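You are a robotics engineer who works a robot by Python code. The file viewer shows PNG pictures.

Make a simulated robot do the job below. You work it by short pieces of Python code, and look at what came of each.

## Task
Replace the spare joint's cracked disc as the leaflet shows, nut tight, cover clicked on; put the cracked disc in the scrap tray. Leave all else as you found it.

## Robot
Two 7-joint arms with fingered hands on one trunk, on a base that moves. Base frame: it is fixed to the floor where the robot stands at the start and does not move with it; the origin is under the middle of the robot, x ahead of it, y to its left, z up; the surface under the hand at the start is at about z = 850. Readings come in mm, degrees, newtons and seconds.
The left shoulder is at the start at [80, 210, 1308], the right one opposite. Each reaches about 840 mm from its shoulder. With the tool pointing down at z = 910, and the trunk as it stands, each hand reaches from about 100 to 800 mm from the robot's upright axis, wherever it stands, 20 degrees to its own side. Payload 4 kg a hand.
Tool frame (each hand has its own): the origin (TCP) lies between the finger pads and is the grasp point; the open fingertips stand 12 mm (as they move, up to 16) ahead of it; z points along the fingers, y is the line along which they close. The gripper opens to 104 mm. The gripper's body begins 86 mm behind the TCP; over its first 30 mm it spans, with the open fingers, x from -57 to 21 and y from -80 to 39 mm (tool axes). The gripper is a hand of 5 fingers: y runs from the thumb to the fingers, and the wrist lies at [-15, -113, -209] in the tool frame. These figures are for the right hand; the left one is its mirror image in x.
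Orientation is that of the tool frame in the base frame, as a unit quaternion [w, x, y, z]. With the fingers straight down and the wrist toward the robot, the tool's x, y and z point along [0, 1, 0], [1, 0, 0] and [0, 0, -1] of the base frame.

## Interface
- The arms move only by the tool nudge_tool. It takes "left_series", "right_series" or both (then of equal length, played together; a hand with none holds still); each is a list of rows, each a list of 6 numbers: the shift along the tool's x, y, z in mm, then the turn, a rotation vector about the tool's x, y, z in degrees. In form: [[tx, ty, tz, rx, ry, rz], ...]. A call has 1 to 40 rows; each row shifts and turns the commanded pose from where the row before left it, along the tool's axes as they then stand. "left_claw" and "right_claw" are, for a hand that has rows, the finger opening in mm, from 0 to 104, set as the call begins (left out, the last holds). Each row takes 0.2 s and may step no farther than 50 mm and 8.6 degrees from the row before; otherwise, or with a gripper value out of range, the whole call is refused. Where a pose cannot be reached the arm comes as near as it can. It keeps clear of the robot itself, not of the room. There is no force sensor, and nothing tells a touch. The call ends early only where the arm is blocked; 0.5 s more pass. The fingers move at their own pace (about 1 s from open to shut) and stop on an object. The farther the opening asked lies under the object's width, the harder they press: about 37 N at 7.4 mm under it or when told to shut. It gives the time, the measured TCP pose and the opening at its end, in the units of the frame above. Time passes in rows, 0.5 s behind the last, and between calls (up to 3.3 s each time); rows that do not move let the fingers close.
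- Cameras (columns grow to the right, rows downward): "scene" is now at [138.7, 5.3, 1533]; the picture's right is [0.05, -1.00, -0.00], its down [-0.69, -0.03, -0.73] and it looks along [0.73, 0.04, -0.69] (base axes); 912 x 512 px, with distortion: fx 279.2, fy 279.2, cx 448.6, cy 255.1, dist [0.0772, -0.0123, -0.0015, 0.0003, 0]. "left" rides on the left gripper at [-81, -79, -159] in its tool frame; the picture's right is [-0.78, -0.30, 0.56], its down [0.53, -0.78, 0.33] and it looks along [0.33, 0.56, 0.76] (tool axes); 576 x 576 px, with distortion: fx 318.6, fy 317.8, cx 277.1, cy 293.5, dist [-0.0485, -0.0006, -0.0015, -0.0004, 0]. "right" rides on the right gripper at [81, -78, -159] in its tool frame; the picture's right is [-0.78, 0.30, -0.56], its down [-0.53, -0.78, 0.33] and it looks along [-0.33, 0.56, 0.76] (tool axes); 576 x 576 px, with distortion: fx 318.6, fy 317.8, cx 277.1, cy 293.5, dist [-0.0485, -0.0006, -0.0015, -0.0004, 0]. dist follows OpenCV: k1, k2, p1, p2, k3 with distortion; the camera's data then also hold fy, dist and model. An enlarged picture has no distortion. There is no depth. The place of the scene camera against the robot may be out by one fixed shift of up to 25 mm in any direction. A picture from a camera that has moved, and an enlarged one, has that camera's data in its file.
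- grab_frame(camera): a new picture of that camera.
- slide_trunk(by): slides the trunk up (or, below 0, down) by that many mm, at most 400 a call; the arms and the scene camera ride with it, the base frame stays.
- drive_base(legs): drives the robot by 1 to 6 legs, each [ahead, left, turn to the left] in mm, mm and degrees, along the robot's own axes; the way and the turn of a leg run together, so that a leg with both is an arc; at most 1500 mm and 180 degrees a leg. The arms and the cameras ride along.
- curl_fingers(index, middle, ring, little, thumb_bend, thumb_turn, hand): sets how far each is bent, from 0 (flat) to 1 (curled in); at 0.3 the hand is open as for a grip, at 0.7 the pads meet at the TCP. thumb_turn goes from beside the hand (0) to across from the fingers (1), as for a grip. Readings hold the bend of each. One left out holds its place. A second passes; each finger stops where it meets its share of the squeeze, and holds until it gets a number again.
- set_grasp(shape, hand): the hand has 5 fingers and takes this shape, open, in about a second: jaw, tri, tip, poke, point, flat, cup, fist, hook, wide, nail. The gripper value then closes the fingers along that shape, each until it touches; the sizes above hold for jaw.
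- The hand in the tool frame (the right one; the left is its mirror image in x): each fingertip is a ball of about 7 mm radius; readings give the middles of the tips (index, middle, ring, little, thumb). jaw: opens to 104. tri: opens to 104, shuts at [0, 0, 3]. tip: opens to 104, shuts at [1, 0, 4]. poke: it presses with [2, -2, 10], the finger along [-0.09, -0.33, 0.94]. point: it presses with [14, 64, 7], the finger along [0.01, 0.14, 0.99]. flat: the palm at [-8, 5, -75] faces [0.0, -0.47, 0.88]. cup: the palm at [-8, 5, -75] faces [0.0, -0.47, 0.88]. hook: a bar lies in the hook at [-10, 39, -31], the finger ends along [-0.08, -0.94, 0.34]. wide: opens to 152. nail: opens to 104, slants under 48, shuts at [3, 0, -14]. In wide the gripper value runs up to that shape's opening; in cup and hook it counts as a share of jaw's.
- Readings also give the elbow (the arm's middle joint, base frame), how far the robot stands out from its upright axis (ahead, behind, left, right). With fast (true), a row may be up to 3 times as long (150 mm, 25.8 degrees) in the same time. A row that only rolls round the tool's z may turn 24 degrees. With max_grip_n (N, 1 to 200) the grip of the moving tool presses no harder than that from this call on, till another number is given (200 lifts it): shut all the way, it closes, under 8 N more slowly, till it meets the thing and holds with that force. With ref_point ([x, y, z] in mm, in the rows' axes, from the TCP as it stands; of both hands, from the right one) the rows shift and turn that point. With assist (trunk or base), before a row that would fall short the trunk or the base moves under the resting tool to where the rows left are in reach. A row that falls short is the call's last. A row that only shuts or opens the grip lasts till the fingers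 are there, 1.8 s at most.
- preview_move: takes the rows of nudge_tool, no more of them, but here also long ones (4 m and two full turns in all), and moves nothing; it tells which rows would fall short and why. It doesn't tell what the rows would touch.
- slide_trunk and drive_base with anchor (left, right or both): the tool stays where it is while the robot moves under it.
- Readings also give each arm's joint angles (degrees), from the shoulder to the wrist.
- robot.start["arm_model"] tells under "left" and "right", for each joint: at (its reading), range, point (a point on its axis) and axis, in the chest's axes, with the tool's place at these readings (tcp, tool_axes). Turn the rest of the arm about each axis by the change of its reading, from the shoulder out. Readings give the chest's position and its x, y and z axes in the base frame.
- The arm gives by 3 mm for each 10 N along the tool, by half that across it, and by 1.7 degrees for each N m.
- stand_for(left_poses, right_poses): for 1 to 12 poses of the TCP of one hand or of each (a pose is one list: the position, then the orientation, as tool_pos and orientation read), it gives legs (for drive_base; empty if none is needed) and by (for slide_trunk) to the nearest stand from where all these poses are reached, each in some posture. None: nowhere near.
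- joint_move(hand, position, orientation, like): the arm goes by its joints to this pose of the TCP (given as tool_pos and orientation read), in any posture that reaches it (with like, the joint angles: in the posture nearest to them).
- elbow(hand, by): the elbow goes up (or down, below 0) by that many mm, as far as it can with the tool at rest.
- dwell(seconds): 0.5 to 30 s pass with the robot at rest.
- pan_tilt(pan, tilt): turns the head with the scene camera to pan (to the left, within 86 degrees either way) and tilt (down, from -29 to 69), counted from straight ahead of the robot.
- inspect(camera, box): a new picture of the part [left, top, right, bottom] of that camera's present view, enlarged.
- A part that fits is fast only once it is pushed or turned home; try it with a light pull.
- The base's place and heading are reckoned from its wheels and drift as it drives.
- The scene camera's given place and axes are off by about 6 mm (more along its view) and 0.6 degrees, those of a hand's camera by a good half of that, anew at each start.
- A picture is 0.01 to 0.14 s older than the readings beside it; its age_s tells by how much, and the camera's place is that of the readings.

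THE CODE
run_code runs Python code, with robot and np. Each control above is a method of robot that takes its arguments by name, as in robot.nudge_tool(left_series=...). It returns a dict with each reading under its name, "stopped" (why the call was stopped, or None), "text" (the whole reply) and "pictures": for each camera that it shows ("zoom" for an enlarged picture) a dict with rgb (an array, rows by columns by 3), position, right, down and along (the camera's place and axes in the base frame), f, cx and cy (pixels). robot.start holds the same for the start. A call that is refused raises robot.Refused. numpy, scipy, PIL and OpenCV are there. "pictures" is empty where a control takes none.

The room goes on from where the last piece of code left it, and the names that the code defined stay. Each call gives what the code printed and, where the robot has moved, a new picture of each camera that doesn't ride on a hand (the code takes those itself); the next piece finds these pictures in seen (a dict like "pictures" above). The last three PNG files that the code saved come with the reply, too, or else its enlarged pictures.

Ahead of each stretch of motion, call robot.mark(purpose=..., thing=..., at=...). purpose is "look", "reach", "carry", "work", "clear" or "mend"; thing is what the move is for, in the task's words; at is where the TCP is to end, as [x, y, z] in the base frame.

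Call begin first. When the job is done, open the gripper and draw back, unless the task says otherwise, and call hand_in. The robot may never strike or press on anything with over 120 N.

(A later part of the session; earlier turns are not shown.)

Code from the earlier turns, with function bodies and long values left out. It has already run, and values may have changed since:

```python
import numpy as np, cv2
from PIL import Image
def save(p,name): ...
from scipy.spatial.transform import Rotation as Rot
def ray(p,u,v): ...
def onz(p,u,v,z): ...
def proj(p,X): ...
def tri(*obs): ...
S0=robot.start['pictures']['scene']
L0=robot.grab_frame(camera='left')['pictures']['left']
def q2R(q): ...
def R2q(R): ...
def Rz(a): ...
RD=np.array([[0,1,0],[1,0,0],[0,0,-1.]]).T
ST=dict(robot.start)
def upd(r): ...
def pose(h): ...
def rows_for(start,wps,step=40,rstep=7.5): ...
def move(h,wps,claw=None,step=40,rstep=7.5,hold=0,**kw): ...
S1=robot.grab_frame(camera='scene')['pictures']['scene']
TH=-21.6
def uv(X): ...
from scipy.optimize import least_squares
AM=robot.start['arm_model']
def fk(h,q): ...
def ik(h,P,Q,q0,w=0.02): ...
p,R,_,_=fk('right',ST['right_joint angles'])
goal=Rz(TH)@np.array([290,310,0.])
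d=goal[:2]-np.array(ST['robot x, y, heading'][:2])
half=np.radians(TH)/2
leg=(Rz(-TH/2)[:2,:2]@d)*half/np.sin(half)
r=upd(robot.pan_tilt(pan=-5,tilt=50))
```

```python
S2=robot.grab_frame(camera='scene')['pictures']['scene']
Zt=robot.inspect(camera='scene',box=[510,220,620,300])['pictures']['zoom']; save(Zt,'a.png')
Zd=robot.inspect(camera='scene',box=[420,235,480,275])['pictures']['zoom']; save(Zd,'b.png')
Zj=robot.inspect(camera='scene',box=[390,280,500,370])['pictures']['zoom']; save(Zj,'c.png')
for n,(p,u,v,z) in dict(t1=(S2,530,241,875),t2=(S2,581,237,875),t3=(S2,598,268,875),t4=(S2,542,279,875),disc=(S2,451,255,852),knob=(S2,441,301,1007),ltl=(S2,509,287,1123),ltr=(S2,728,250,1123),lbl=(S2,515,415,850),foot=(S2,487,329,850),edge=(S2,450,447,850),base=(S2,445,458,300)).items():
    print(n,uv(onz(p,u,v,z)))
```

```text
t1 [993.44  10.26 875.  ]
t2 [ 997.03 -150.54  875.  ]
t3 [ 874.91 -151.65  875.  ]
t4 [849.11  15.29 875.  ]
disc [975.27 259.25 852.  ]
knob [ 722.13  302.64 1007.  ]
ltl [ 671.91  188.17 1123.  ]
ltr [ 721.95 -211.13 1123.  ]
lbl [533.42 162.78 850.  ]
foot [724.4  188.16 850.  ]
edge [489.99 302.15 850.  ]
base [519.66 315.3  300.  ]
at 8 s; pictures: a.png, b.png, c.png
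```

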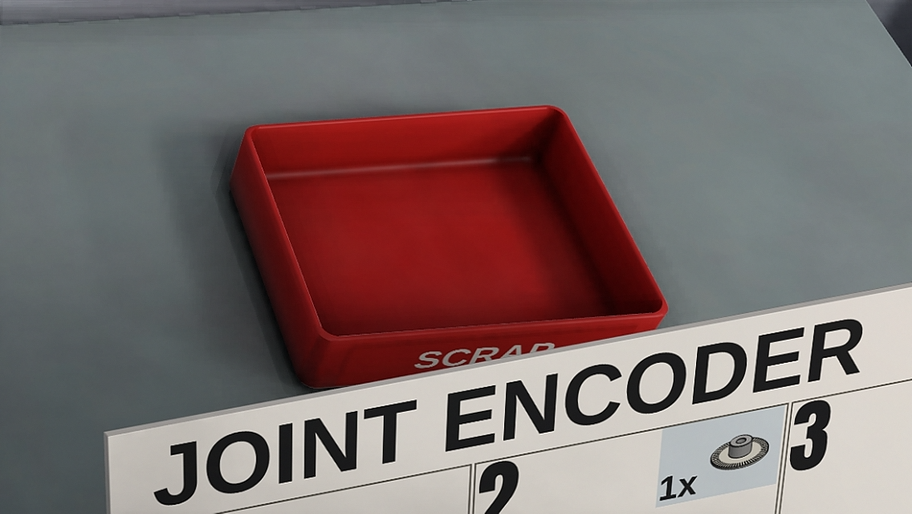

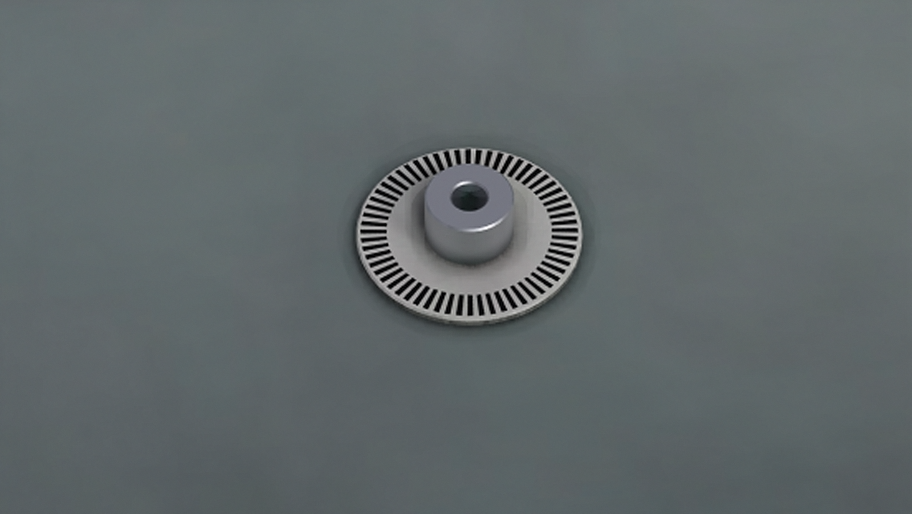

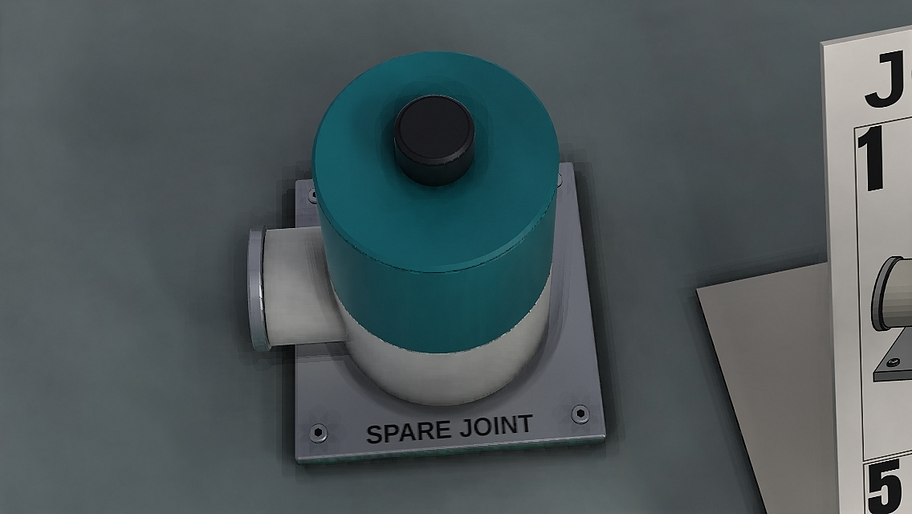

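```python
def W(u,v,z): return Rz(TH)@np.array([u,v,z],float)
def Rx(a): return Rot.from_euler('x',a,degrees=True).as_matrix()
def Ry(a): return Rot.from_euler('y',a,degrees=True).as_matrix()
def O_t(yaw,pitch=0,roll=0): return Rz(yaw)@Ry(-pitch)@Rx(roll)@RD   # table frame, pitch>0: fingers lean forward
# leaflet points (table frame)
bl,br_,tl,tr=np.array([533,163,850.]),np.array([590,-250,850.]),np.array([670,185,1125.]),np.array([725,-228,1125.])
LEAF=np.array([bl*(1-a)*(1-b)+br_*a*(1-b)+tl*(1-a)*b+tr*a*b for a in np.linspace(0,1,42) for b in np.linspace(0,1,31)])
def segd(P,a,b):
    t=np.clip((P-a)@(b-a)/((b-a)@(b-a)+1e-9),0,1); return np.linalg.norm(P-(a+t[:,None]*(b-a)),axis=1).min()
def caps(h,q,C,Rc):
    p,R,pts,ax=fk(h,q); p=C+Rc@p; R=Rc@R; pts=C+pts@Rc.T; ax=ax@Rc.T; s=1 if h=='right' else -1
    T=lambda x,y,z:p+R@np.array([s*x,y,z])
    return dict(upper=(pts[1],pts[3],52),elbow=(pts[3]-25*ax[3],pts[3]+25*ax[3],58),fore=(pts[3],pts[5],50),wrist=(pts[5]-25*ax[5],pts[5]+25*ax[5],44),
      hand=(pts[5],T(-15,-10,-80),45),fing=(T(-17,20,-60),T(-17,20,-15),45),cam=(T(81,-78,-159),T(87,-88,-172),30))
def clear(h,q,C,Rc,P=None):
    P=LEAF if P is None else P
    return {k:round(segd(P,a,b)-r) for k,(a,b,r) in caps(h,q,C,Rc).items()}
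def test(h,stand,cz,X,Q,q0=None):
    C=np.array([stand[0],stand[1],cz]); Rc=Rz(stand[2])
    q,e=ik(h,Rc.T@(np.array(X)-C),Rc.T@Q,np.array(AM[h]['at']) if q0 is None else q0)
    c=clear(h,q,C,Rc); k=min(c,key=c.get)
    return q,f"q {np.round(q)} e {e:.1f} clr {k} {c[k]} elbow {np.round(C+Rc@fk(h,q)[2][3])}"
for stand in [(300,340,-30),(315,360,-30),(330,370,-32)]:
    print('STAND',stand)
    for cz in (1308,1250):
        for yaw,pt in [(-70,0),(-70,15),(-70,25),(-90,15)]:
            print(' tray',cz,yaw,pt,test('left',stand,cz,(905,-25,875),O_t(yaw,pt))[1])
    for cz in (1308,1400):
        for yaw in (-75,-45,-10):
            print(' nut',cz,yaw,test('left',stand,cz,(725,301,950),O_t(yaw))[1])
        print(' knob',cz,test('left',stand,cz,(725,301,1090),O_t(-30))[1])
        print(' disc',cz,test('left',stand,cz,(978,260,865),O_t(-20))[1])
        print(' Rboard',cz,test('right',stand,cz,(725,301,975),O_t(0))[1])
```

```text
STAND (300, 340, -30)
 tray 1308 -70 0 q [-14.  67.  12.   2.  14. -37. -42.] e 11.2 clr fore 25 elbow [ 661.  292. 1174.]
 tray 1308 -70 15 q [-14.  55.  14.  18.  34. -34. -61.] e 0.1 clr fore 37 elbow [ 635.  317. 1119.]
 tray 1308 -70 25 q [-15.  49.  23.  23.  50. -32. -81.] e 0.1 clr fore 49 elbow [ 616.  326. 1097.]
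 tray 1308 -90 15 q [ -9.  64.  29.   2.  31. -45. -89.] e 20.2 clr fore 55 elbow [ 671.  313. 1161.]
 tray 1250 -70 0 q [-15.  68.   8.  11.  14. -47. -37.] e 0.1 clr fore 23 elbow [ 662.  290. 1120.]
 tray 1250 -70 15 q [-14.  52.   7.  34.  30. -43. -46.] e 0.0 clr fore 56 elbow [ 632.  326. 1050.]
 tray 1250 -70 25 q [-14.  46.  11.  39.  43. -38. -60.] e 0.0 clr fore 70 elbow [ 614.  341. 1027.]
 tray 1250 -90 15 q [ -8.  69.  27.   2.  29. -49. -83.] e 1.3 clr elbow 45 elbow [ 682.  307. 1128.]
 nut 1308 -75 q [  7.   2.   7. 115.  31. -95. -50.] e 0.0 clr fing 115 elbow [ 460.  485. 1008.]
 nut 1308 -45 q [  1.  -7.   3. 122.  11. -80. -17.] e 0.0 clr cam 95 elbow [ 421.  511. 1013.]
 nut 1308 -10 q [ -8.  -7.  -8. 122. -21. -84.  31.] e 0.0 clr cam 28 elbow [ 429.  520. 1013.]
 knob 1308 q [ -40.   25.   38.  134.  -16. -115.  -13.] e 0.1 clr fing 100 elbow [ 500.  373. 1030.]
 disc 1308 q [  6.  32.   3.  61.  -3. -55.   2.] e 0.0 clr fore 156 elbow [ 599.  424. 1042.]
 Rboard 1308 q [-34.  31. -30.  87.  -5. -84.  34.] e 0.0 clr hand 56 elbow [ 404.  120. 1043.]
 nut 1400 -75 q [  5.  -5.   8. 102.  32. -77. -60.] e 0.0 clr fing 115 elbow [ 428.  501. 1103.]
 nut 1400 -45 q [ -0. -14.   3. 109.  13. -60. -20.] e 0.0 clr cam 95 elbow [ 392.  529. 1114.]
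 nut 1400 -10 q [ -6. -14.  -8. 109. -23. -64.  37.] e 0.0 clr cam 28 elbow [ 399.  539. 1114.]
 knob 1400 q [ -3.  -2.  -2. 129.  -3. -91.   4.] e 0.0 clr fing 100 elbow [ 448.  499. 1101.]
 disc 1400 q [  6.  33.   2.  41.  -4. -37.   4.] e 0.0 clr fore 147 elbow [ 604.  424. 1137.]
 Rboard 1400 q [-34.  25. -31.  77.  -9. -68.  37.] e 0.0 clr hand 56 elbow [ 372.  116. 1121.]
STAND (315, 360, -30)
 tray 1308 -70 0 q [-17.  67.  11.   2.  13. -36. -38.] e 14.2 clr fore 34 elbow [ 668.  304. 1175.]
 tray 1308 -70 15 q [-17.  56.  14.  16.  33. -31. -58.] e 0.1 clr fore 45 elbow [ 646.  328. 1124.]
 tray 1308 -70 25 q [-18.  49.  22.  22.  50. -29. -80.] e 0.1 clr fore 58 elbow [ 626.  338. 1099.]
 tray 1308 -90 15 q [-11.  64.  29.   2.  31. -42. -87.] e 21.0 clr fore 65 elbow [ 678.  324. 1161.]
 tray 1250 -70 0 q [-17.  70.   9.   7.  12. -44. -34.] e 0.1 clr fore 32 elbow [ 672.  299. 1132.]
 tray 1250 -70 15 q [-16.  53.   6.  32.  28. -41. -43.] e 0.0 clr fore 64 elbow [ 642.  338. 1053.]
 tray 1250 -70 25 q [-16.  46.   9.  38.  42. -35. -57.] e 0.0 clr fore 80 elbow [ 625.  355. 1029.]
 tray 1250 -90 15 q [-11.  69.  27.   2.  29. -47. -81.] e 2.0 clr elbow 56 elbow [ 689.  318. 1128.]
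 nut 1308 -75 q [  4.  -0.   5. 116.  29. -92. -46.] e 0.0 clr fing 115 elbow [ 469.  511. 1008.]
 nut 1308 -45 q [ -3.  -8.  -1. 123.   7. -79. -11.] e 0.0 clr cam 95 elbow [ 435.  536. 1014.]
 nut 1308 -10 q [-11.  -6. -11. 121. -25. -86.  37.] e 0.0 clr cam 28 elbow [ 451.  539. 1012.]
 knob 1308 q [ -42.   24.   32.  134.  -18. -115.   -7.] e 0.1 clr fing 100 elbow [ 510.  400. 1027.]
 disc 1308 q [  3.  30.   2.  62.  -5. -56.   7.] e 0.0 clr fore 165 elbow [ 607.  441. 1040.]
 Rboard 1308 q [-31.  28. -31.  93.  -5. -85.  31.] e 0.0 clr hand 56 elbow [ 402.  131. 1035.]
 nut 1400 -75 q [  2.  -7.   5. 103.  30. -74. -55.] e 0.0 clr fing 115 elbow [ 437.  527. 1105.]
 nut 1400 -45 q [ -3. -15.  -0. 109.   8. -58. -14.] e 0.0 clr cam 95 elbow [ 407.  556. 1115.]
 nut 1400 -10 q [ -9. -13. -11. 108. -27. -67.  43.] e 0.0 clr cam 28 elbow [ 422.  561. 1112.]
 knob 1400 q [ -6.  -2.  -5. 129.  -7. -91.   9.] e 0.0 clr fing 100 elbow [ 466.  521. 1101.]
 disc 1400 q [  3.  31.   2.  43.  -6. -38.   9.] e 0.0 clr fore 156 elbow [ 611.  440. 1134.]
 Rboard 1400 q [-29.  20. -32.  83.  -9. -69.  34.] e 0.0 clr hand 56 elbow [ 366.  128. 1113.]
STAND (330, 370, -32)
 tray 1308 -70 0 q [-17.  67.  11.   2.  12. -36. -36.] e 5.7 clr fore 41 elbow [ 681.  303. 1174.]
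 tray 1308 -70 15 q [-16.  51.   9.  24.  32. -32. -51.] e 0.1 clr fore 57 elbow [ 651.  340. 1105.]
 tray 1308 -70 25 q [-18.  45.  16.  29.  50. -28. -72.] e 0.1 clr fore 70 elbow [ 632.  352. 1084.]
 tray 1308 -90 15 q [-11.  64.  29.   2.  31. -42. -87.] e 11.3 clr elbow 70 elbow [ 693.  324. 1160.]
 tray 1250 -70 0 q [-17.  65.   5.  18.  13. -49. -30.] e 0.1 clr fore 42 elbow [ 677.  308. 1104.]
 tray 1250 -70 15 q [-16.  50.   4.  38.  27. -42. -38.] e 0.0 clr fore 75 elbow [ 651.  347. 1041.]
 tray 1250 -70 25 q [-15.  43.   5.  43.  40. -35. -51.] e 0.0 clr fore 90 elbow [ 635.  366. 1018.]
 tray 1250 -90 15 q [-12.  63.  20.  15.  33. -51. -75.] e 0.1 clr elbow 60 elbow [ 686.  321. 1097.]
 nut 1308 -75 q [  3.  -3.   5. 119.  28. -90. -44.] e 0.0 clr fing 115 elbow [ 473.  524. 1010.]
 nut 1308 -45 q [ -4. -11.  -2. 125.   4. -78.  -7.] e 0.0 clr cam 95 elbow [ 445.  553. 1018.]
 nut 1308 -10 q [-12.  -8. -12. 123. -27. -88.  40.] e 0.0 clr cam 28 elbow [ 467.  552. 1014.]
 knob 1308 q [ -50.   24.   38.  136.  -23. -115.   -6.] e 0.1 clr fing 100 elbow [ 510.  401. 1027.]
 disc 1308 q [  3.  27.   2.  67.  -6. -57.   8.] e 0.0 clr fore 169 elbow [ 611.  448. 1033.]
 Rboard 1308 q [-30.  26. -32.  95.  -5. -85.  30.] e 0.0 clr hand 56 elbow [ 400.  137. 1031.]
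 nut 1400 -75 q [  1. -10.   5. 106.  30. -72. -53.] e 0.0 clr fing 115 elbow [ 443.  543. 1109.]
 nut 1400 -45 q [ -4. -18.  -1. 111.   5. -57.  -9.] e 0.0 clr cam 95 elbow [ 418.  572. 1120.]
 nut 1400 -10 q [-10. -15. -12. 109. -30. -68.  48.] e 0.0 clr cam 28 elbow [ 439.  574. 1115.]
 knob 1400 q [ -8.  -4.  -7. 131. -10. -91.  13.] e 0.0 clr fing 100 elbow [ 477.  535. 1102.]
 disc 1400 q [  3.  28.   2.  49.  -8. -40.  11.] e 0.0 clr fore 160 elbow [ 613.  448. 1125.]
 Rboard 1400 q [-29.  18. -33.  85.  -9. -69.  32.] e 0.0 clr hand 56 elbow [ 362.  135. 1110.]
at 8 s; pictures: none, as the robot has not moved
```

```python
def leg_to(u,v,hd):
    x,y,h0=ST['robot x, y, heading']; g=W(u,v,0); turn=TH+hd-h0
    d=Rz(-h0-turn/2)[:2,:2]@(g[:2]-[x,y]); half=np.radians(turn)/2
    d=d*(half/np.sin(half) if abs(half)>1e-4 else 1)
    return [float(d[0]),float(d[1]),float(turn)]
lg=leg_to(320,362,-30); print(lg)
robot.mark(purpose='reach',thing='cover',at=list(W(772,321,1158)))
r=upd(robot.drive_base(legs=[lg])); print(r['stopped'])
r=upd(robot.slide_trunk(by=70)); print(r['text'])
CMD={h:pose(h) for h in('left','right')}
print(uv(list(ST['robot x, y, heading'][:2])+[0]),uv(CMD['left'][0]))
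L1=robot.grab_frame(camera='left')['pictures']['left']; save(L1,'a.png')
```

```text
[19.405499243422742, 50.43859250273669, -30.5]
None
time_s: 11.4
left_tool_pos: [835.3, 12.9, 1156.9]
left_orientation: [0.0, 0.944, 0.329, 0.0]
left_width: 103.8
left_shape: jaw
left_bend: [0.3, 0.3, 0.3, 0.3, 0.3, 0.97]
left_fingertips: [[-6.3, 57.7, 2.8], [11.2, 59.8, 4.2], [28.6, 60.0, -0.3], [43.6, 57.4, -19.0], [-0.4, -58.9, 2.1]]
left_joint angles: [-1.0, 22.3, 0.1, 129.7, -0.6, -115.1, 0.4]
left_elbow: [704.6, 209.6, 1096.4]
right_tool_pos: [274.4, -225.9, 1131.0]
right_orientation: [0.0, 0.998, -0.058, 0.001]
right_width: 103.7
right_shape: jaw
right_bend: [0.3, 0.3, 0.3, 0.3, 0.3, 0.97]
right_fingertips: [[6.8, 58.2, 3.6], [-11.4, 59.6, 3.5], [-27.5, 59.0, 0.2], [-42.6, 56.4, -18.8], [-0.2, -58.6, 2.1]]
right_joint angles: [39.7, 3.9, 16.7, 144.0, 6.6, -111.2, -7.4]
right_elbow: [320.3, 24.2, 1077.3]
trunk travel left (down, up): [-753.0, 87.0]
robot x, y, heading: [433.2, 217.0, -51.7]
stands out: [489.0, 270.0, 275.0, 479.0]
chest position: [432.0, 216.7, 1376.6]
chest axes: [[0.6192, -0.7852, -0.0012], [0.7852, 0.6192, 0.0001], [0.0007, -0.001, 1.0]]
head pan, tilt: [-4.9, 50.1]
[322.9  361.23   0.  ] [ 771.89  319.49 1156.9 ]
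at 11 s; pictures: scene, a.png
```

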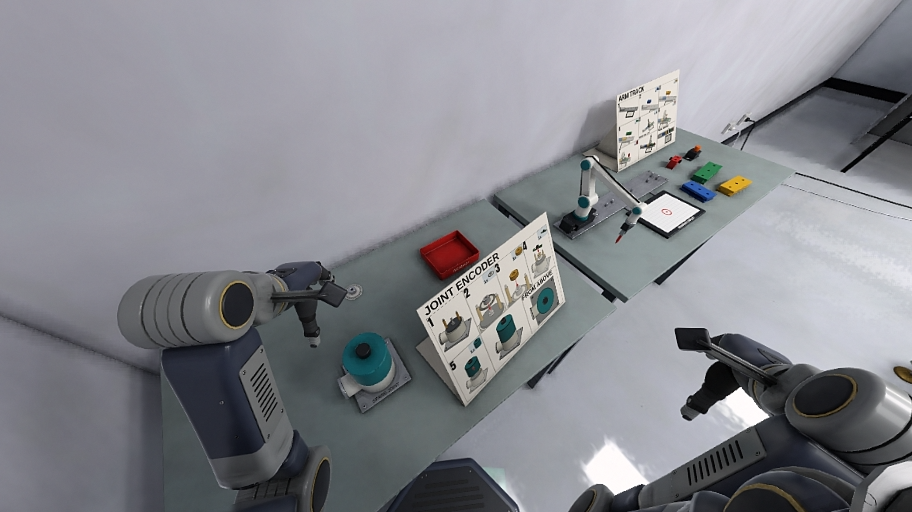

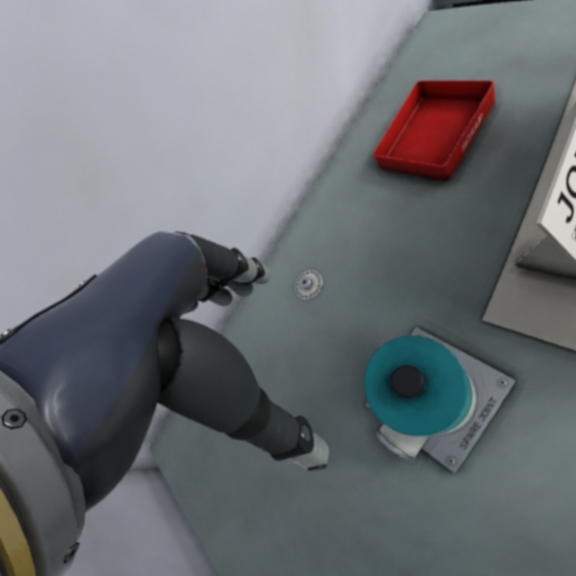

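```python
import pickle
RT=Rz(-TH)
PICS={}
def tpose(h):
    p,R=pose(h); return RT@p,RT@R
def snap(cam,box=None,name=None,file=None):
    r=robot.grab_frame(camera=cam) if box is None else robot.inspect(camera=cam,box=[int(b) for b in box])
    p=dict(r['pictures'][cam if box is None else 'zoom'])
    for k in('position','right','down','along'): p[k]=RT@np.array(p[k],float)
    p['cam']=cam
    p['hand']={h:tpose(h) for h in('left','right')}
    if name: PICS[name]=p
    if file: save(p,file)
    return p
def zoom_at(cam,X,half,name=None,file=None):
    f=snap(cam); c=proj(f,X)[0]; H,Wd=f['rgb'].shape[:2]; hw=half*Wd/H
    c=np.array([np.clip(c[0],hw,Wd-hw),np.clip(c[1],half,H-half)])
    return snap(cam,[round(c[0]-hw),round(c[1]-half),round(c[0]+hw),round(c[1]+half)],name,file)
a=snap('left',[345,305,525,485],'L1j','a.png')
b=snap('scene',[310,320,430,420],'S3j','b.png')
c=snap('left',[360,60,510,210],'L1t','c.png')
d=snap('left',[262,236,358,332],'L1d')
S3=snap('scene',name='S3'); L1=snap('left',name='L1')
for p in (a,b): print({k:v for k,v in p.items() if k not in('rgb','hand')})
```

```text
{'position': array([ 665.97,  288.2 , 1315.6 ]), 'right': array([-0.65, -0.52, -0.56]), 'down': array([-0.4 ,  0.85, -0.33]), 'along': array([ 0.65,  0.01, -0.76]), 'f': 942.7, 'cx': -201.6, 'cy': -31.0, 'age_s': 0.029, 'cam': 'left'}
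{'position': array([ 426.58,  289.25, 1591.1 ]), 'right': array([-0.57, -0.82,  0.  ]), 'down': array([-0.63,  0.44, -0.64]), 'along': array([ 0.52, -0.37, -0.77]), 'f': 1470.2, 'cx': 861.7, 'cy': -335.8, 'age_s': 0.025, 'cam': 'scene'}
at 11 s; pictures: a.png, b.png, c.png
```

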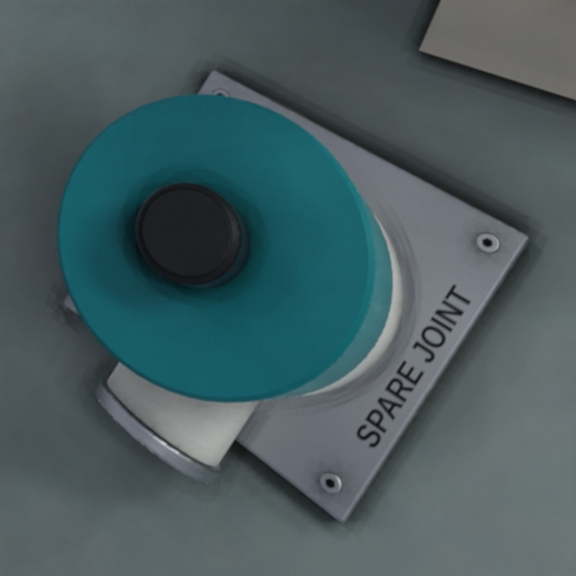

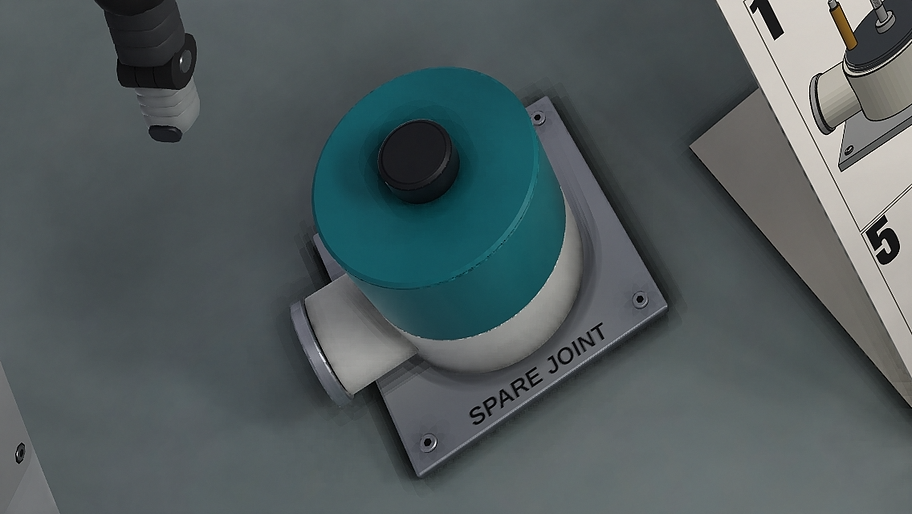

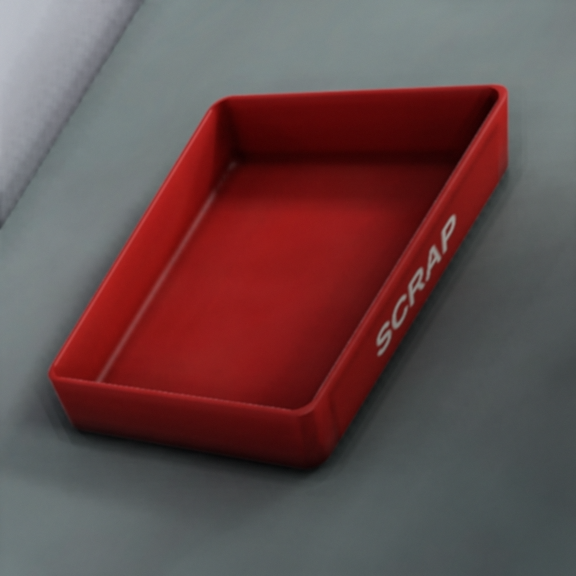

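```python
a,b,c=PICS['L1j'],PICS['S3j'],PICS['L1t']
print('knob',tri((a,187,232),(b,415,156)))
print('screwFR',tri((a,487,243),(b,640,299)),'FL',tri((a,330,483),(b,428,442)),'BR',tri((a,220,96),(b,539,118)))
for z in (850,856,860):
    P=[onz(a,*x,z) for x in [(528,238),(342,519),(213,70),(64,300)]]
    print(z,np.array(P)[:,:2].ravel(),np.mean(P,0))
def circ_fit(p,pts,z):
    P=np.array([onz(p,u,v,z)[:2] for u,v in pts]); A=np.c_[2*P,np.ones(len(P))]
    s=np.linalg.lstsq(A,(P**2).sum(1),rcond=None)[0]; r=np.sqrt(s[2]+s[0]**2+s[1]**2)
    return s[:2],r,np.std(np.linalg.norm(P-s[:2],axis=1))
for z in (980,990,1000):
    print(z,circ_fit(a,[(59,230),(200,95),(100,131),(90,328),(230,401),(376,265),(320,143),(335,365)],z),onz(a,187,232,z+18))
for n,x,z in [('t_fl',(312,412),885),('t_bl',(50,375),885),('t_br',(218,98),885),('t_fr',(507,87),885),('t_flb',(318,466),850),('t_frb',(507,168),850)]: print(n,onz(c,*x,z))
print('disc',onz(L1,309,284,852),onz(S3,354,292,852))
print('leaf',tri((L1,539,222),(S3,417,309)),onz(L1,483,320,851),onz(S3,466,405,850))
```

```text
knob (array([766.56, 304.74, 908.15]), [3.94, 3.94])
screwFR (array([688.76, 242.32, 788.71]), [5.19, 5.19]) FL (array([692.62, 366.88, 776.58]), [0.77, 0.77]) BR (array([825.67, 237.18, 752.19]), [6.72, 6.72])
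850 [677.08 234.05 679.89 363.93 808.39 231.26 811.12 361.55] [744.12 297.7  850.  ]
856 [676.93 234.75 679.71 362.95 806.55 231.99 809.25 360.61] [743.11 297.58 856.  ]
860 [676.84 235.22 679.59 362.3  805.33 232.48 808.01 359.98] [742.44 297.49 860.  ]
980 (array([743.55, 297.87]), np.float64(48.03517951700896), np.float64(0.4308949315485085)) [744.32 298.02 998.  ]
990 (array([741.24, 297.58]), np.float64(46.603857123778624), np.float64(0.4180553924677844)) [ 741.85  297.71 1008.  ]
1000 (array([738.93, 297.29]), np.float64(45.17253473053962), np.float64(0.40521585338707355)) [ 739.39  297.4  1018.  ]
t_fl [880.66  -0.32 885.  ]
t_bl [1009.32   -0.68  885.  ]
t_br [1010.07 -158.08  885.  ]
t_fr [ 882.48 -156.98  885.  ]
t_flb [882.2    1.32 850.  ]
t_frb [ 879.94 -150.92  850.  ]
disc [1006.61  249.59  852.  ] [977.75 258.36 852.  ]
leaf (array([ 695.39,  175.84, 1094.55]), [9.22, 9.22]) [739.77 183.52 851.  ] [532.7  164.73 850.  ]
at 11 s; pictures: none, as the robot has not moved
```

```python
def tcmd(h): return RT@CMD[h][0],RT@CMD[h][1]
def tmove(h,wps,**kw):
    w=[(RT.T@np.array(x[0],float),None if x[1] is None else RT.T@x[1])+tuple(x[2:]) for x in wps]
    rows,end=rows_for(CMD[h],w,kw.pop('step',40),kw.pop('rstep',7.5))
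    rows+=[[0]*6]*kw.pop('hold',0)
    assert len(rows)<=40,len(rows)
    a={h+'_series':rows}
    if kw.get('claw') is not None: a[h+'_claw']=kw['claw']
    kw.pop('claw',None); a.update(kw)
    r=upd(robot.nudge_tool(**a))
    p,R=pose(h)
    if r['stopped']:
        print('STOPPED',r['stopped']); CMD[h]=(p,R)
    else: CMD[h]=end
    print(h,'pos',RT@p,'err',RT@(p-end[0]),'rot',RT@np.degrees(Rot.from_matrix(R@end[1].T).as_rotvec()),'w',ST[h+'_width'],'t',ST['time_s'])
    return r
def mark(purpose,thing,at): robot.mark(purpose=purpose,thing=thing,at=[float(x) for x in W(*at)])
def info(h):
    print('q',ST[h+'_joint angles'],'elbow',RT@np.array(ST[h+'_elbow']),'chest',ST['chest position'],'\n tips',ST[h+'_fingertips'],'bend',ST[h+'_bend'])
mark('reach','cover',(743,297.6,997))
r=upd(robot.set_grasp(shape='tri',hand='left')); info('left')
r=tmove('left',[((743,297.6,1040),O_t(-30))],claw=50,step=30); info('left')
L2=snap('left',name='L2',file='a.png')
a2=zoom_at('left',(743,297.6,990),100,'L2j','b.png')
```

```text
q [-1.0, 22.4, 0.1, 129.8, -0.6, -115.2, 0.4] elbow [ 577.96  454.26 1096.4 ] chest [432.1, 216.2, 1376.6] 
 tips [[-7.1, 57.8, 3.5], [9.4, 58.6, 4.3], [24.5, -7.5, -49.7], [37.3, -9.0, -55.5], [0.6, -60.5, 2.7]] bend [0.31, 0.3, 0.92, 0.92, 0.3, 0.97]
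left pos [ 743.83  298.27 1041.3 ] err [0.83 0.67 1.3 ] rot [0.   0.   0.03] w 50.1 t 14.4
q [-5.7, -4.0, -4.1, 124.7, -6.2, -84.2, 8.4] elbow [ 463.43  528.94 1079.7 ] chest [431.7, 216.7, 1376.6] 
 tips [[-8.1, 31.9, 3.7], [8.7, 32.6, 4.0], [25.2, -6.1, -55.0], [37.9, -8.2, -61.8], [0.2, -32.3, 3.4]] bend [0.51, 0.51, 0.95, 0.96, 0.51, 1.0]
at 14 s; pictures: scene, a.png, b.png
```

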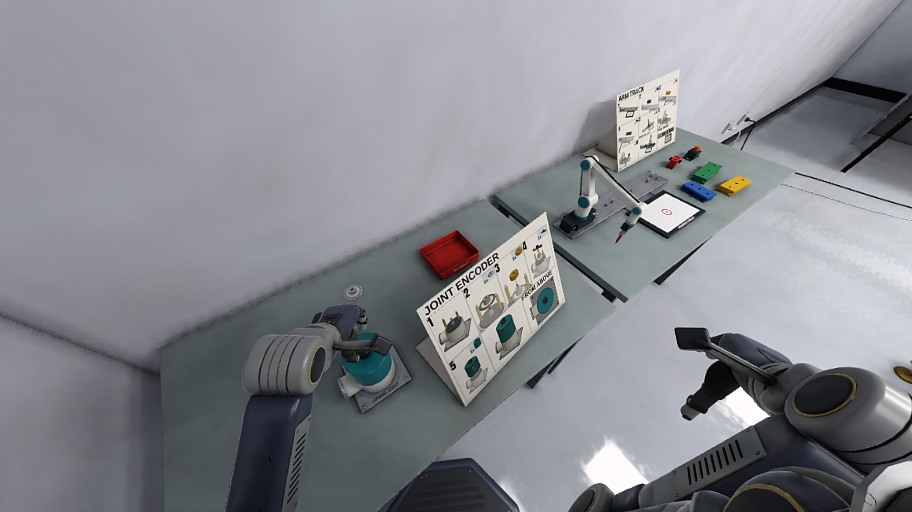

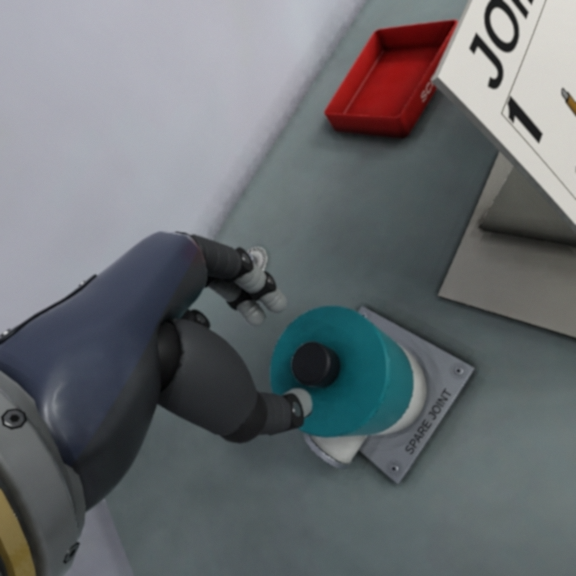

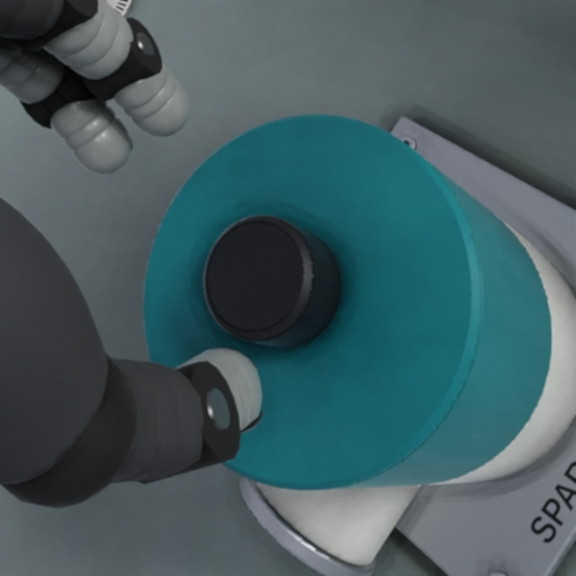

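```python
a,a2=PICS['L1j'],PICS['L2j']
print('knob',tri((a,187,232),(a2,256,279)))
print('cornerBR',tri((a,213,70),(a2,402,117)))
print('screwFR',tri((a,487,243),(L2,459.5,370.5)),'FL',tri((a,330,483),(L2,395,468.5)))
print('leaf',tri((L1,539,222),(L2,435,77)))
print('foot',tri((L1,483,320),(L2,439,295)))
def circle(c,r,n=90,R=np.eye(3)):
    t=np.linspace(0,2*np.pi,n); return np.array(c)+(np.c_[r*np.cos(t),r*np.sin(t),0*t])@R.T
def overlay(p,curves,file,scale=1.5,pts=()):
    im=cv2.resize(np.ascontiguousarray(p['rgb']).astype(np.uint8),None,fx=scale,fy=scale,interpolation=cv2.INTER_CUBIC)
    cols=[(255,0,0),(0,255,0),(255,255,0),(255,0,255),(0,255,255),(255,128,0)]
    for i,cv in enumerate(curves):
        q=(proj(p,cv)+.5)*scale-.5
        cv2.polylines(im,[np.round(q*16).astype(np.int32)],False,cols[i%6],1,cv2.LINE_AA,4)
    for X in pts:
        q=(proj(p,X)[0]+.5)*scale-.5; cv2.drawMarker(im,tuple(np.round(q).astype(int)),(255,255,255),cv2.MARKER_CROSS,9,1)
    Image.fromarray(im).save(file)
for z in (975,980,985,990):
    print(z,circ_fit(a,[(59,230),(200,95),(100,131),(90,328),(230,401),(320,143)],z),circ_fit(a2,[(144,300),(315,114),(200,166),(290,489),(170,410)],z))
p,R=tpose('left')
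overlay(a2,[circle((743.5,297.8,980),48),circle((743.5,297.8,1001),15),circle((743.5,297.8,982),15)],'a.png',pts=[p+R@np.array(t) for t in ST['left_fingertips']])
```

```text
knob (array([ 741.99,  298.37, 1006.28]), [0.67, 0.67])
cornerBR (array([807.85, 231.83, 851.55]), [0.39, 0.39])
screwFR (array([687.26, 242.16, 841.56]), [0.14, 0.14]) FL (array([688.46, 356.16, 848.52]), [0.65, 0.65])
leaf (array([ 698.14,  178.49, 1115.12]), [0.24, 0.24])
foot (array([740.4 , 182.48, 846.96]), [0.13, 0.13])
975 (array([745.16, 298.01]), np.float64(48.50127371884503), np.float64(0.3255074505184054)) (array([747.39, 300.05]), np.float64(50.05761303111584), np.float64(0.17968178990366288))
980 (array([744.  , 297.87]), np.float64(47.78927615984773), np.float64(0.3207290087902599)) (array([744.91, 299.32]), np.float64(48.943240523750745), np.float64(0.17568175005719455))
985 (array([742.83, 297.73]), np.float64(47.07727860084972), np.float64(0.31595056706219904)) (array([742.43, 298.58]), np.float64(47.82886801637391), np.float64(0.1716817102107404))
990 (array([741.67, 297.58]), np.float64(46.365281041859134), np.float64(0.3111721253340628)) (array([739.95, 297.84]), np.float64(46.714495509009105), np.float64(0.16768167036425083))
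at 14 s; pictures: a.png
```

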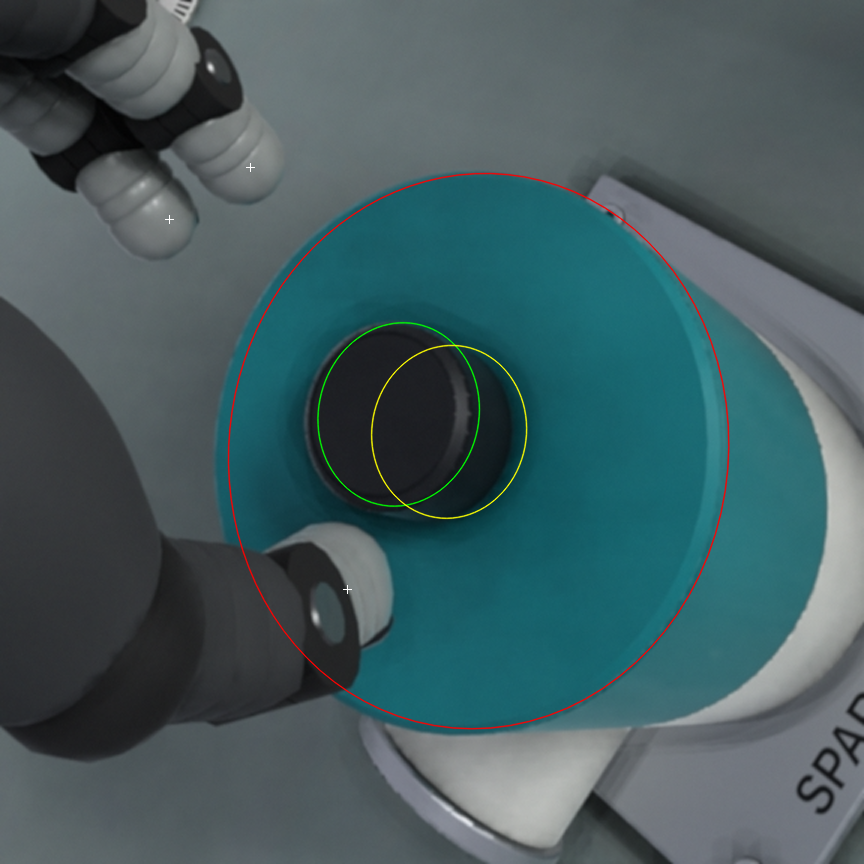

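```python
def sync(h): CMD[h]=pose(h)
sync('left')
r=tmove('left',[((741,298.1,999.5),O_t(-30))],step=20)
r=tmove('left',[],claw=0,hold=1,max_grip_n=37); info('left')
COVER_GRIP=tpose('left')
a3=zoom_at('left',(741,298,990),110,'L3j','a.png')
b=zoom_at('scene',(725,300,930),45,None,'b.png')
```

```text
left pos [ 742.06  296.49 1001.4 ] err [ 1.06 -1.61  1.9 ] rot [0.   0.   0.03] w 50.1 t 15.4
left pos [ 742.36  296.29 1001.8 ] err [ 1.36 -1.81  2.3 ] rot [0.   0.   0.03] w 22.7 t 16.6
q [-5.9, -9.1, -4.3, 120.2, -6.9, -74.5, 9.6] elbow [ 441.04  542.56 1086.9 ] chest [431.7, 216.6, 1376.6] 
 tips [[-7.8, 15.6, 5.3], [9.6, 15.8, 3.8], [25.2, -6.1, -55.0], [37.9, -8.2, -61.8], [-0.5, -25.5, 2.8]] bend [0.62, 0.63, 0.95, 0.96, 0.58, 1.0]
at 17 s; pictures: scene, a.png, b.png
```

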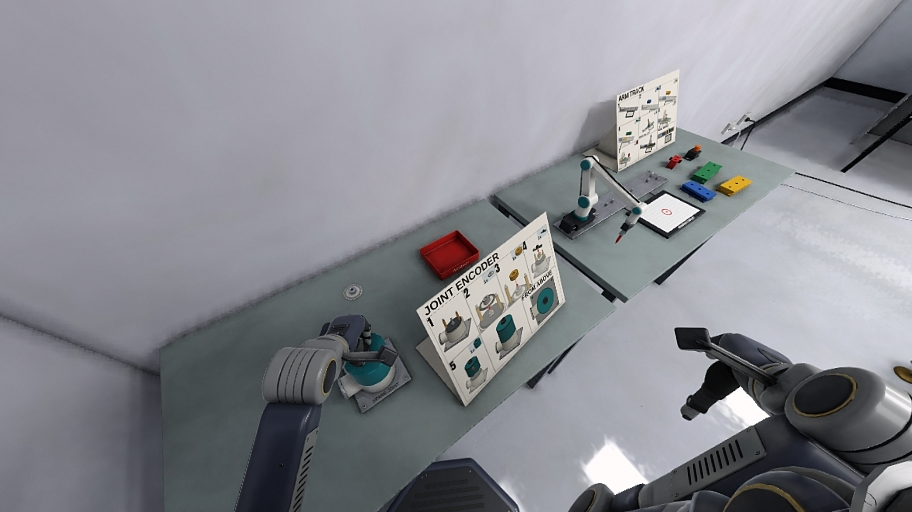

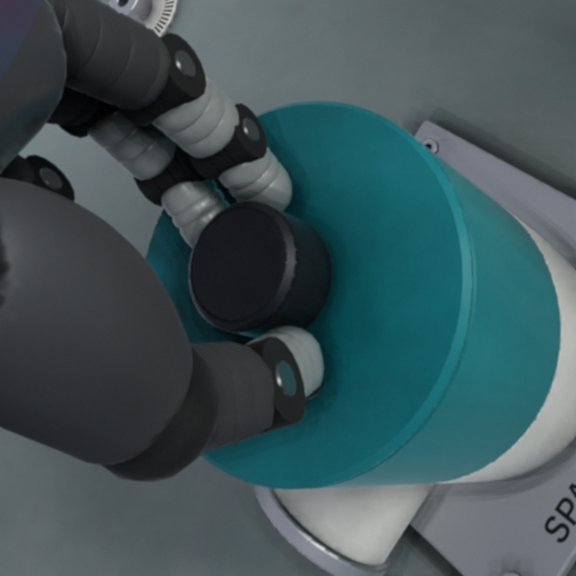

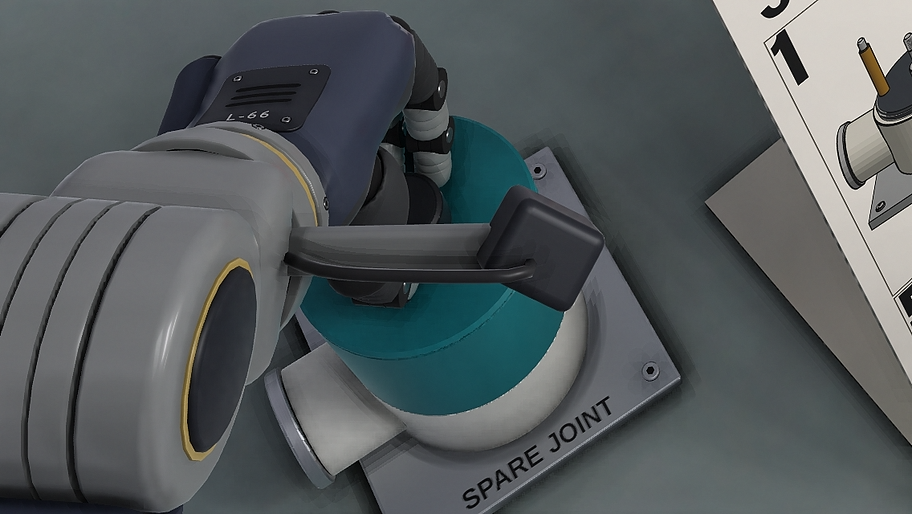

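```python
CG=tcmd('left'); 
mark('work','cover',(741,298.1,1095))
r=tmove('left',[(CG[0]+[0,0,12],None,3),(CG[0]+[0,0,28],None,8)]); info('left')
a4=snap('left',[200,240,500,540],'L4j','a.png')
b=zoom_at('scene',(725,300,930),45,None,'b.png')
```

```text
left pos [ 740.25  298.89 1027.8 ] err [-0.75  0.79  0.3 ] rot [ 0.    0.   -0.12] w 14.2 t 18.3
q [-5.8, -6.6, -4.4, 123.6, -6.6, -80.5, 8.9] elbow [ 453.    536.54 1082.5 ] chest [431.8, 216.5, 1376.6] 
 tips [[-16.1, 14.1, 3.8], [10.9, 11.7, 2.8], [24.8, -5.5, -65.0], [36.7, -5.6, -69.9], [2.7, -18.0, 1.9]] bend [0.63, 0.67, 1.0, 1.0, 0.59, 1.0]
at 18 s; pictures: scene, a.png, b.png
```

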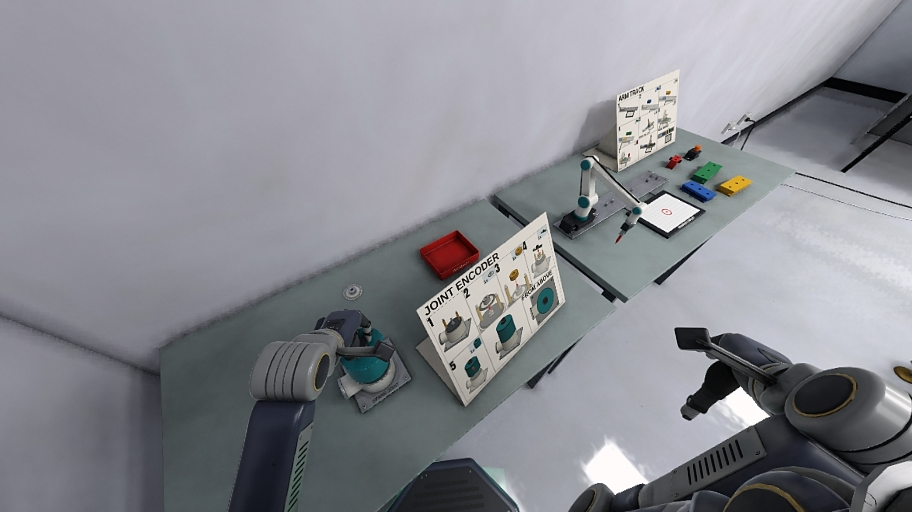

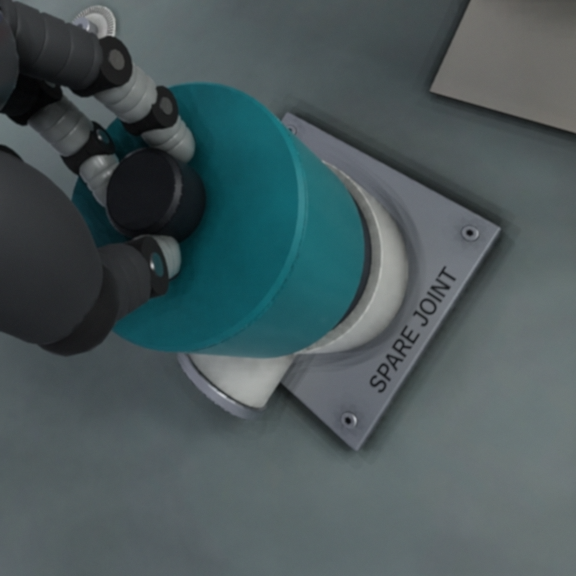

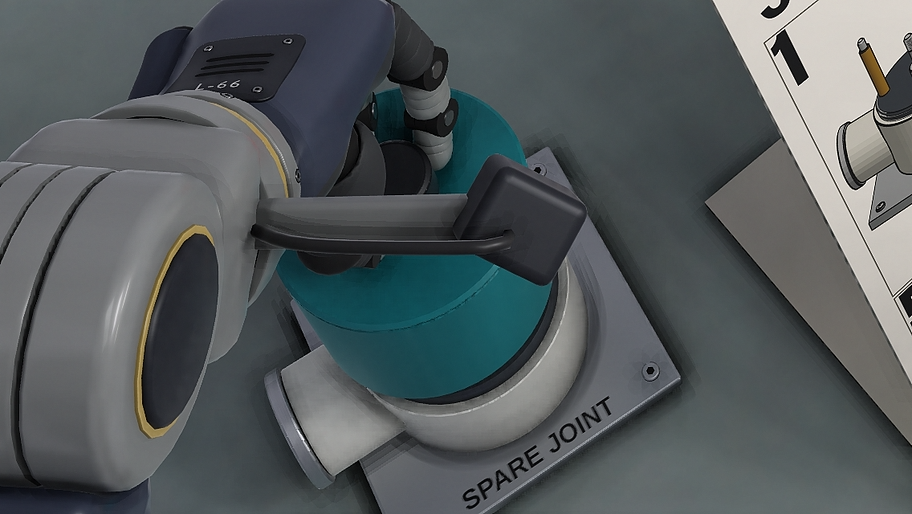

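```python
from scipy.spatial import cKDTree
def tiltR(ax,ay): return Rot.from_rotvec(np.radians([ax,ay,0])).as_matrix()
def curve_res(p,curve,pts):
    q=proj(p,curve); pts=np.array(pts,float); out=[]
    A,B=q[:-1],q[1:]; D=B-A
    for x in pts:
        t=np.clip(((x-A)*D).sum(1)/((D*D).sum(1)+1e-12),0,1); v=x-(A+t[:,None]*D); n=np.linalg.norm(v,axis=1); i=n.argmin()
        out.append(n[i]*np.sign(D[i,0]*v[i,1]-D[i,1]*v[i,0]))
    return np.array(out)
a4=PICS['L4j']
top=[(190,84),(240,93),(283,135),(303,200),(296,255),(265,310),(220,343),(170,351),(120,332),(74,195)]
bot=[(348,196),(364,240),(362,280),(340,323),(305,349)]
kn=[(107,195),(120,163),(150,149),(178,165),(181,195),(165,225),(135,237),(112,220)]
def f(x):
    R=tiltR(x[3],x[4]); c=x[:3]
    return np.r_[curve_res(a4,circle(c,47.5,200,R),top),curve_res(a4,circle(c-R[:,2]*x[5],47.5,200,R),bot),curve_res(a4,circle(c+R[:,2]*20,15,100,R),kn),0.2*(x[5]-72)]
s=least_squares(f,[741,298,1005,0,0,72]); print(s.x,np.abs(s.fun).max())
x=s.x;R=tiltR(x[3],x[4]);c=x[:3]; print('axis',R[:,2],'bottom centre',c-R[:,2]*x[5])
overlay(a4,[circle(c,47.5,90,R),circle(c-R[:,2]*x[5],47.5,90,R),circle(c+R[:,2]*20,15,90,R),circle((742,298,912),47.5)],'a.png')
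```

```text
[ 744.67  297.83 1010.29    2.89    0.29   78.52] 2.7562553416752524
axis [ 0.01 -0.05  1.  ] bottom centre [744.28 301.79 931.87]
at 18 s; pictures: a.png
```

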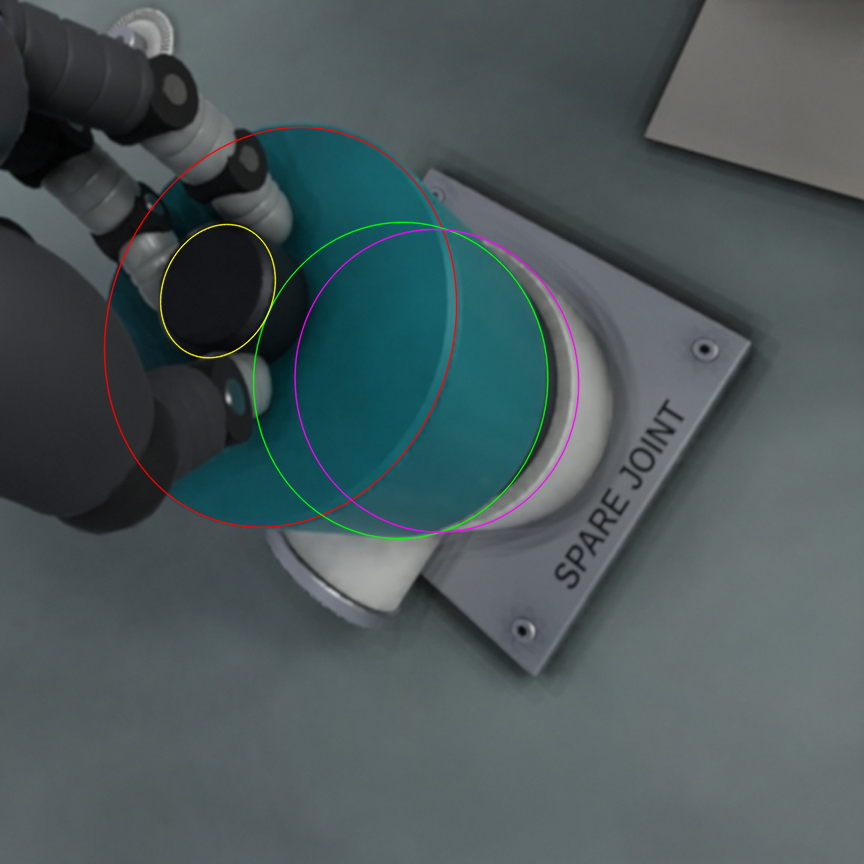

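```python
mark('carry','cover',(850,590,944))
p0=tcmd('left')[0]
r=tmove('left',[(p0+[-2,-3,12],None,12),(p0+[-2,-3,78],None,16)],max_grip_n=20); info('left')
a5=snap('left',[200,240,500,540],'L5j','a.png')
b=zoom_at('scene',(725,300,930),45,None,'b.png')
```

```text
left pos [ 738.61  295.45 1104.8 ] err [-0.39  0.35 -0.7 ] rot [ 0.    0.   -0.12] w 16.3 t 20.2
q [-6.7, 7.7, -5.3, 130.7, -6.7, -101.9, 8.6] elbow [ 512.99  491.78 1079.1 ] chest [431.9, 216.4, 1376.6] 
 tips [[-10.2, 17.1, 5.3], [9.7, 11.8, 3.2], [24.0, -4.1, -66.1], [36.7, -5.6, -69.9], [1.7, -19.5, 1.3]] bend [0.62, 0.67, 1.0, 1.0, 0.62, 1.0]
at 20 s; pictures: scene, a.png, b.png
```

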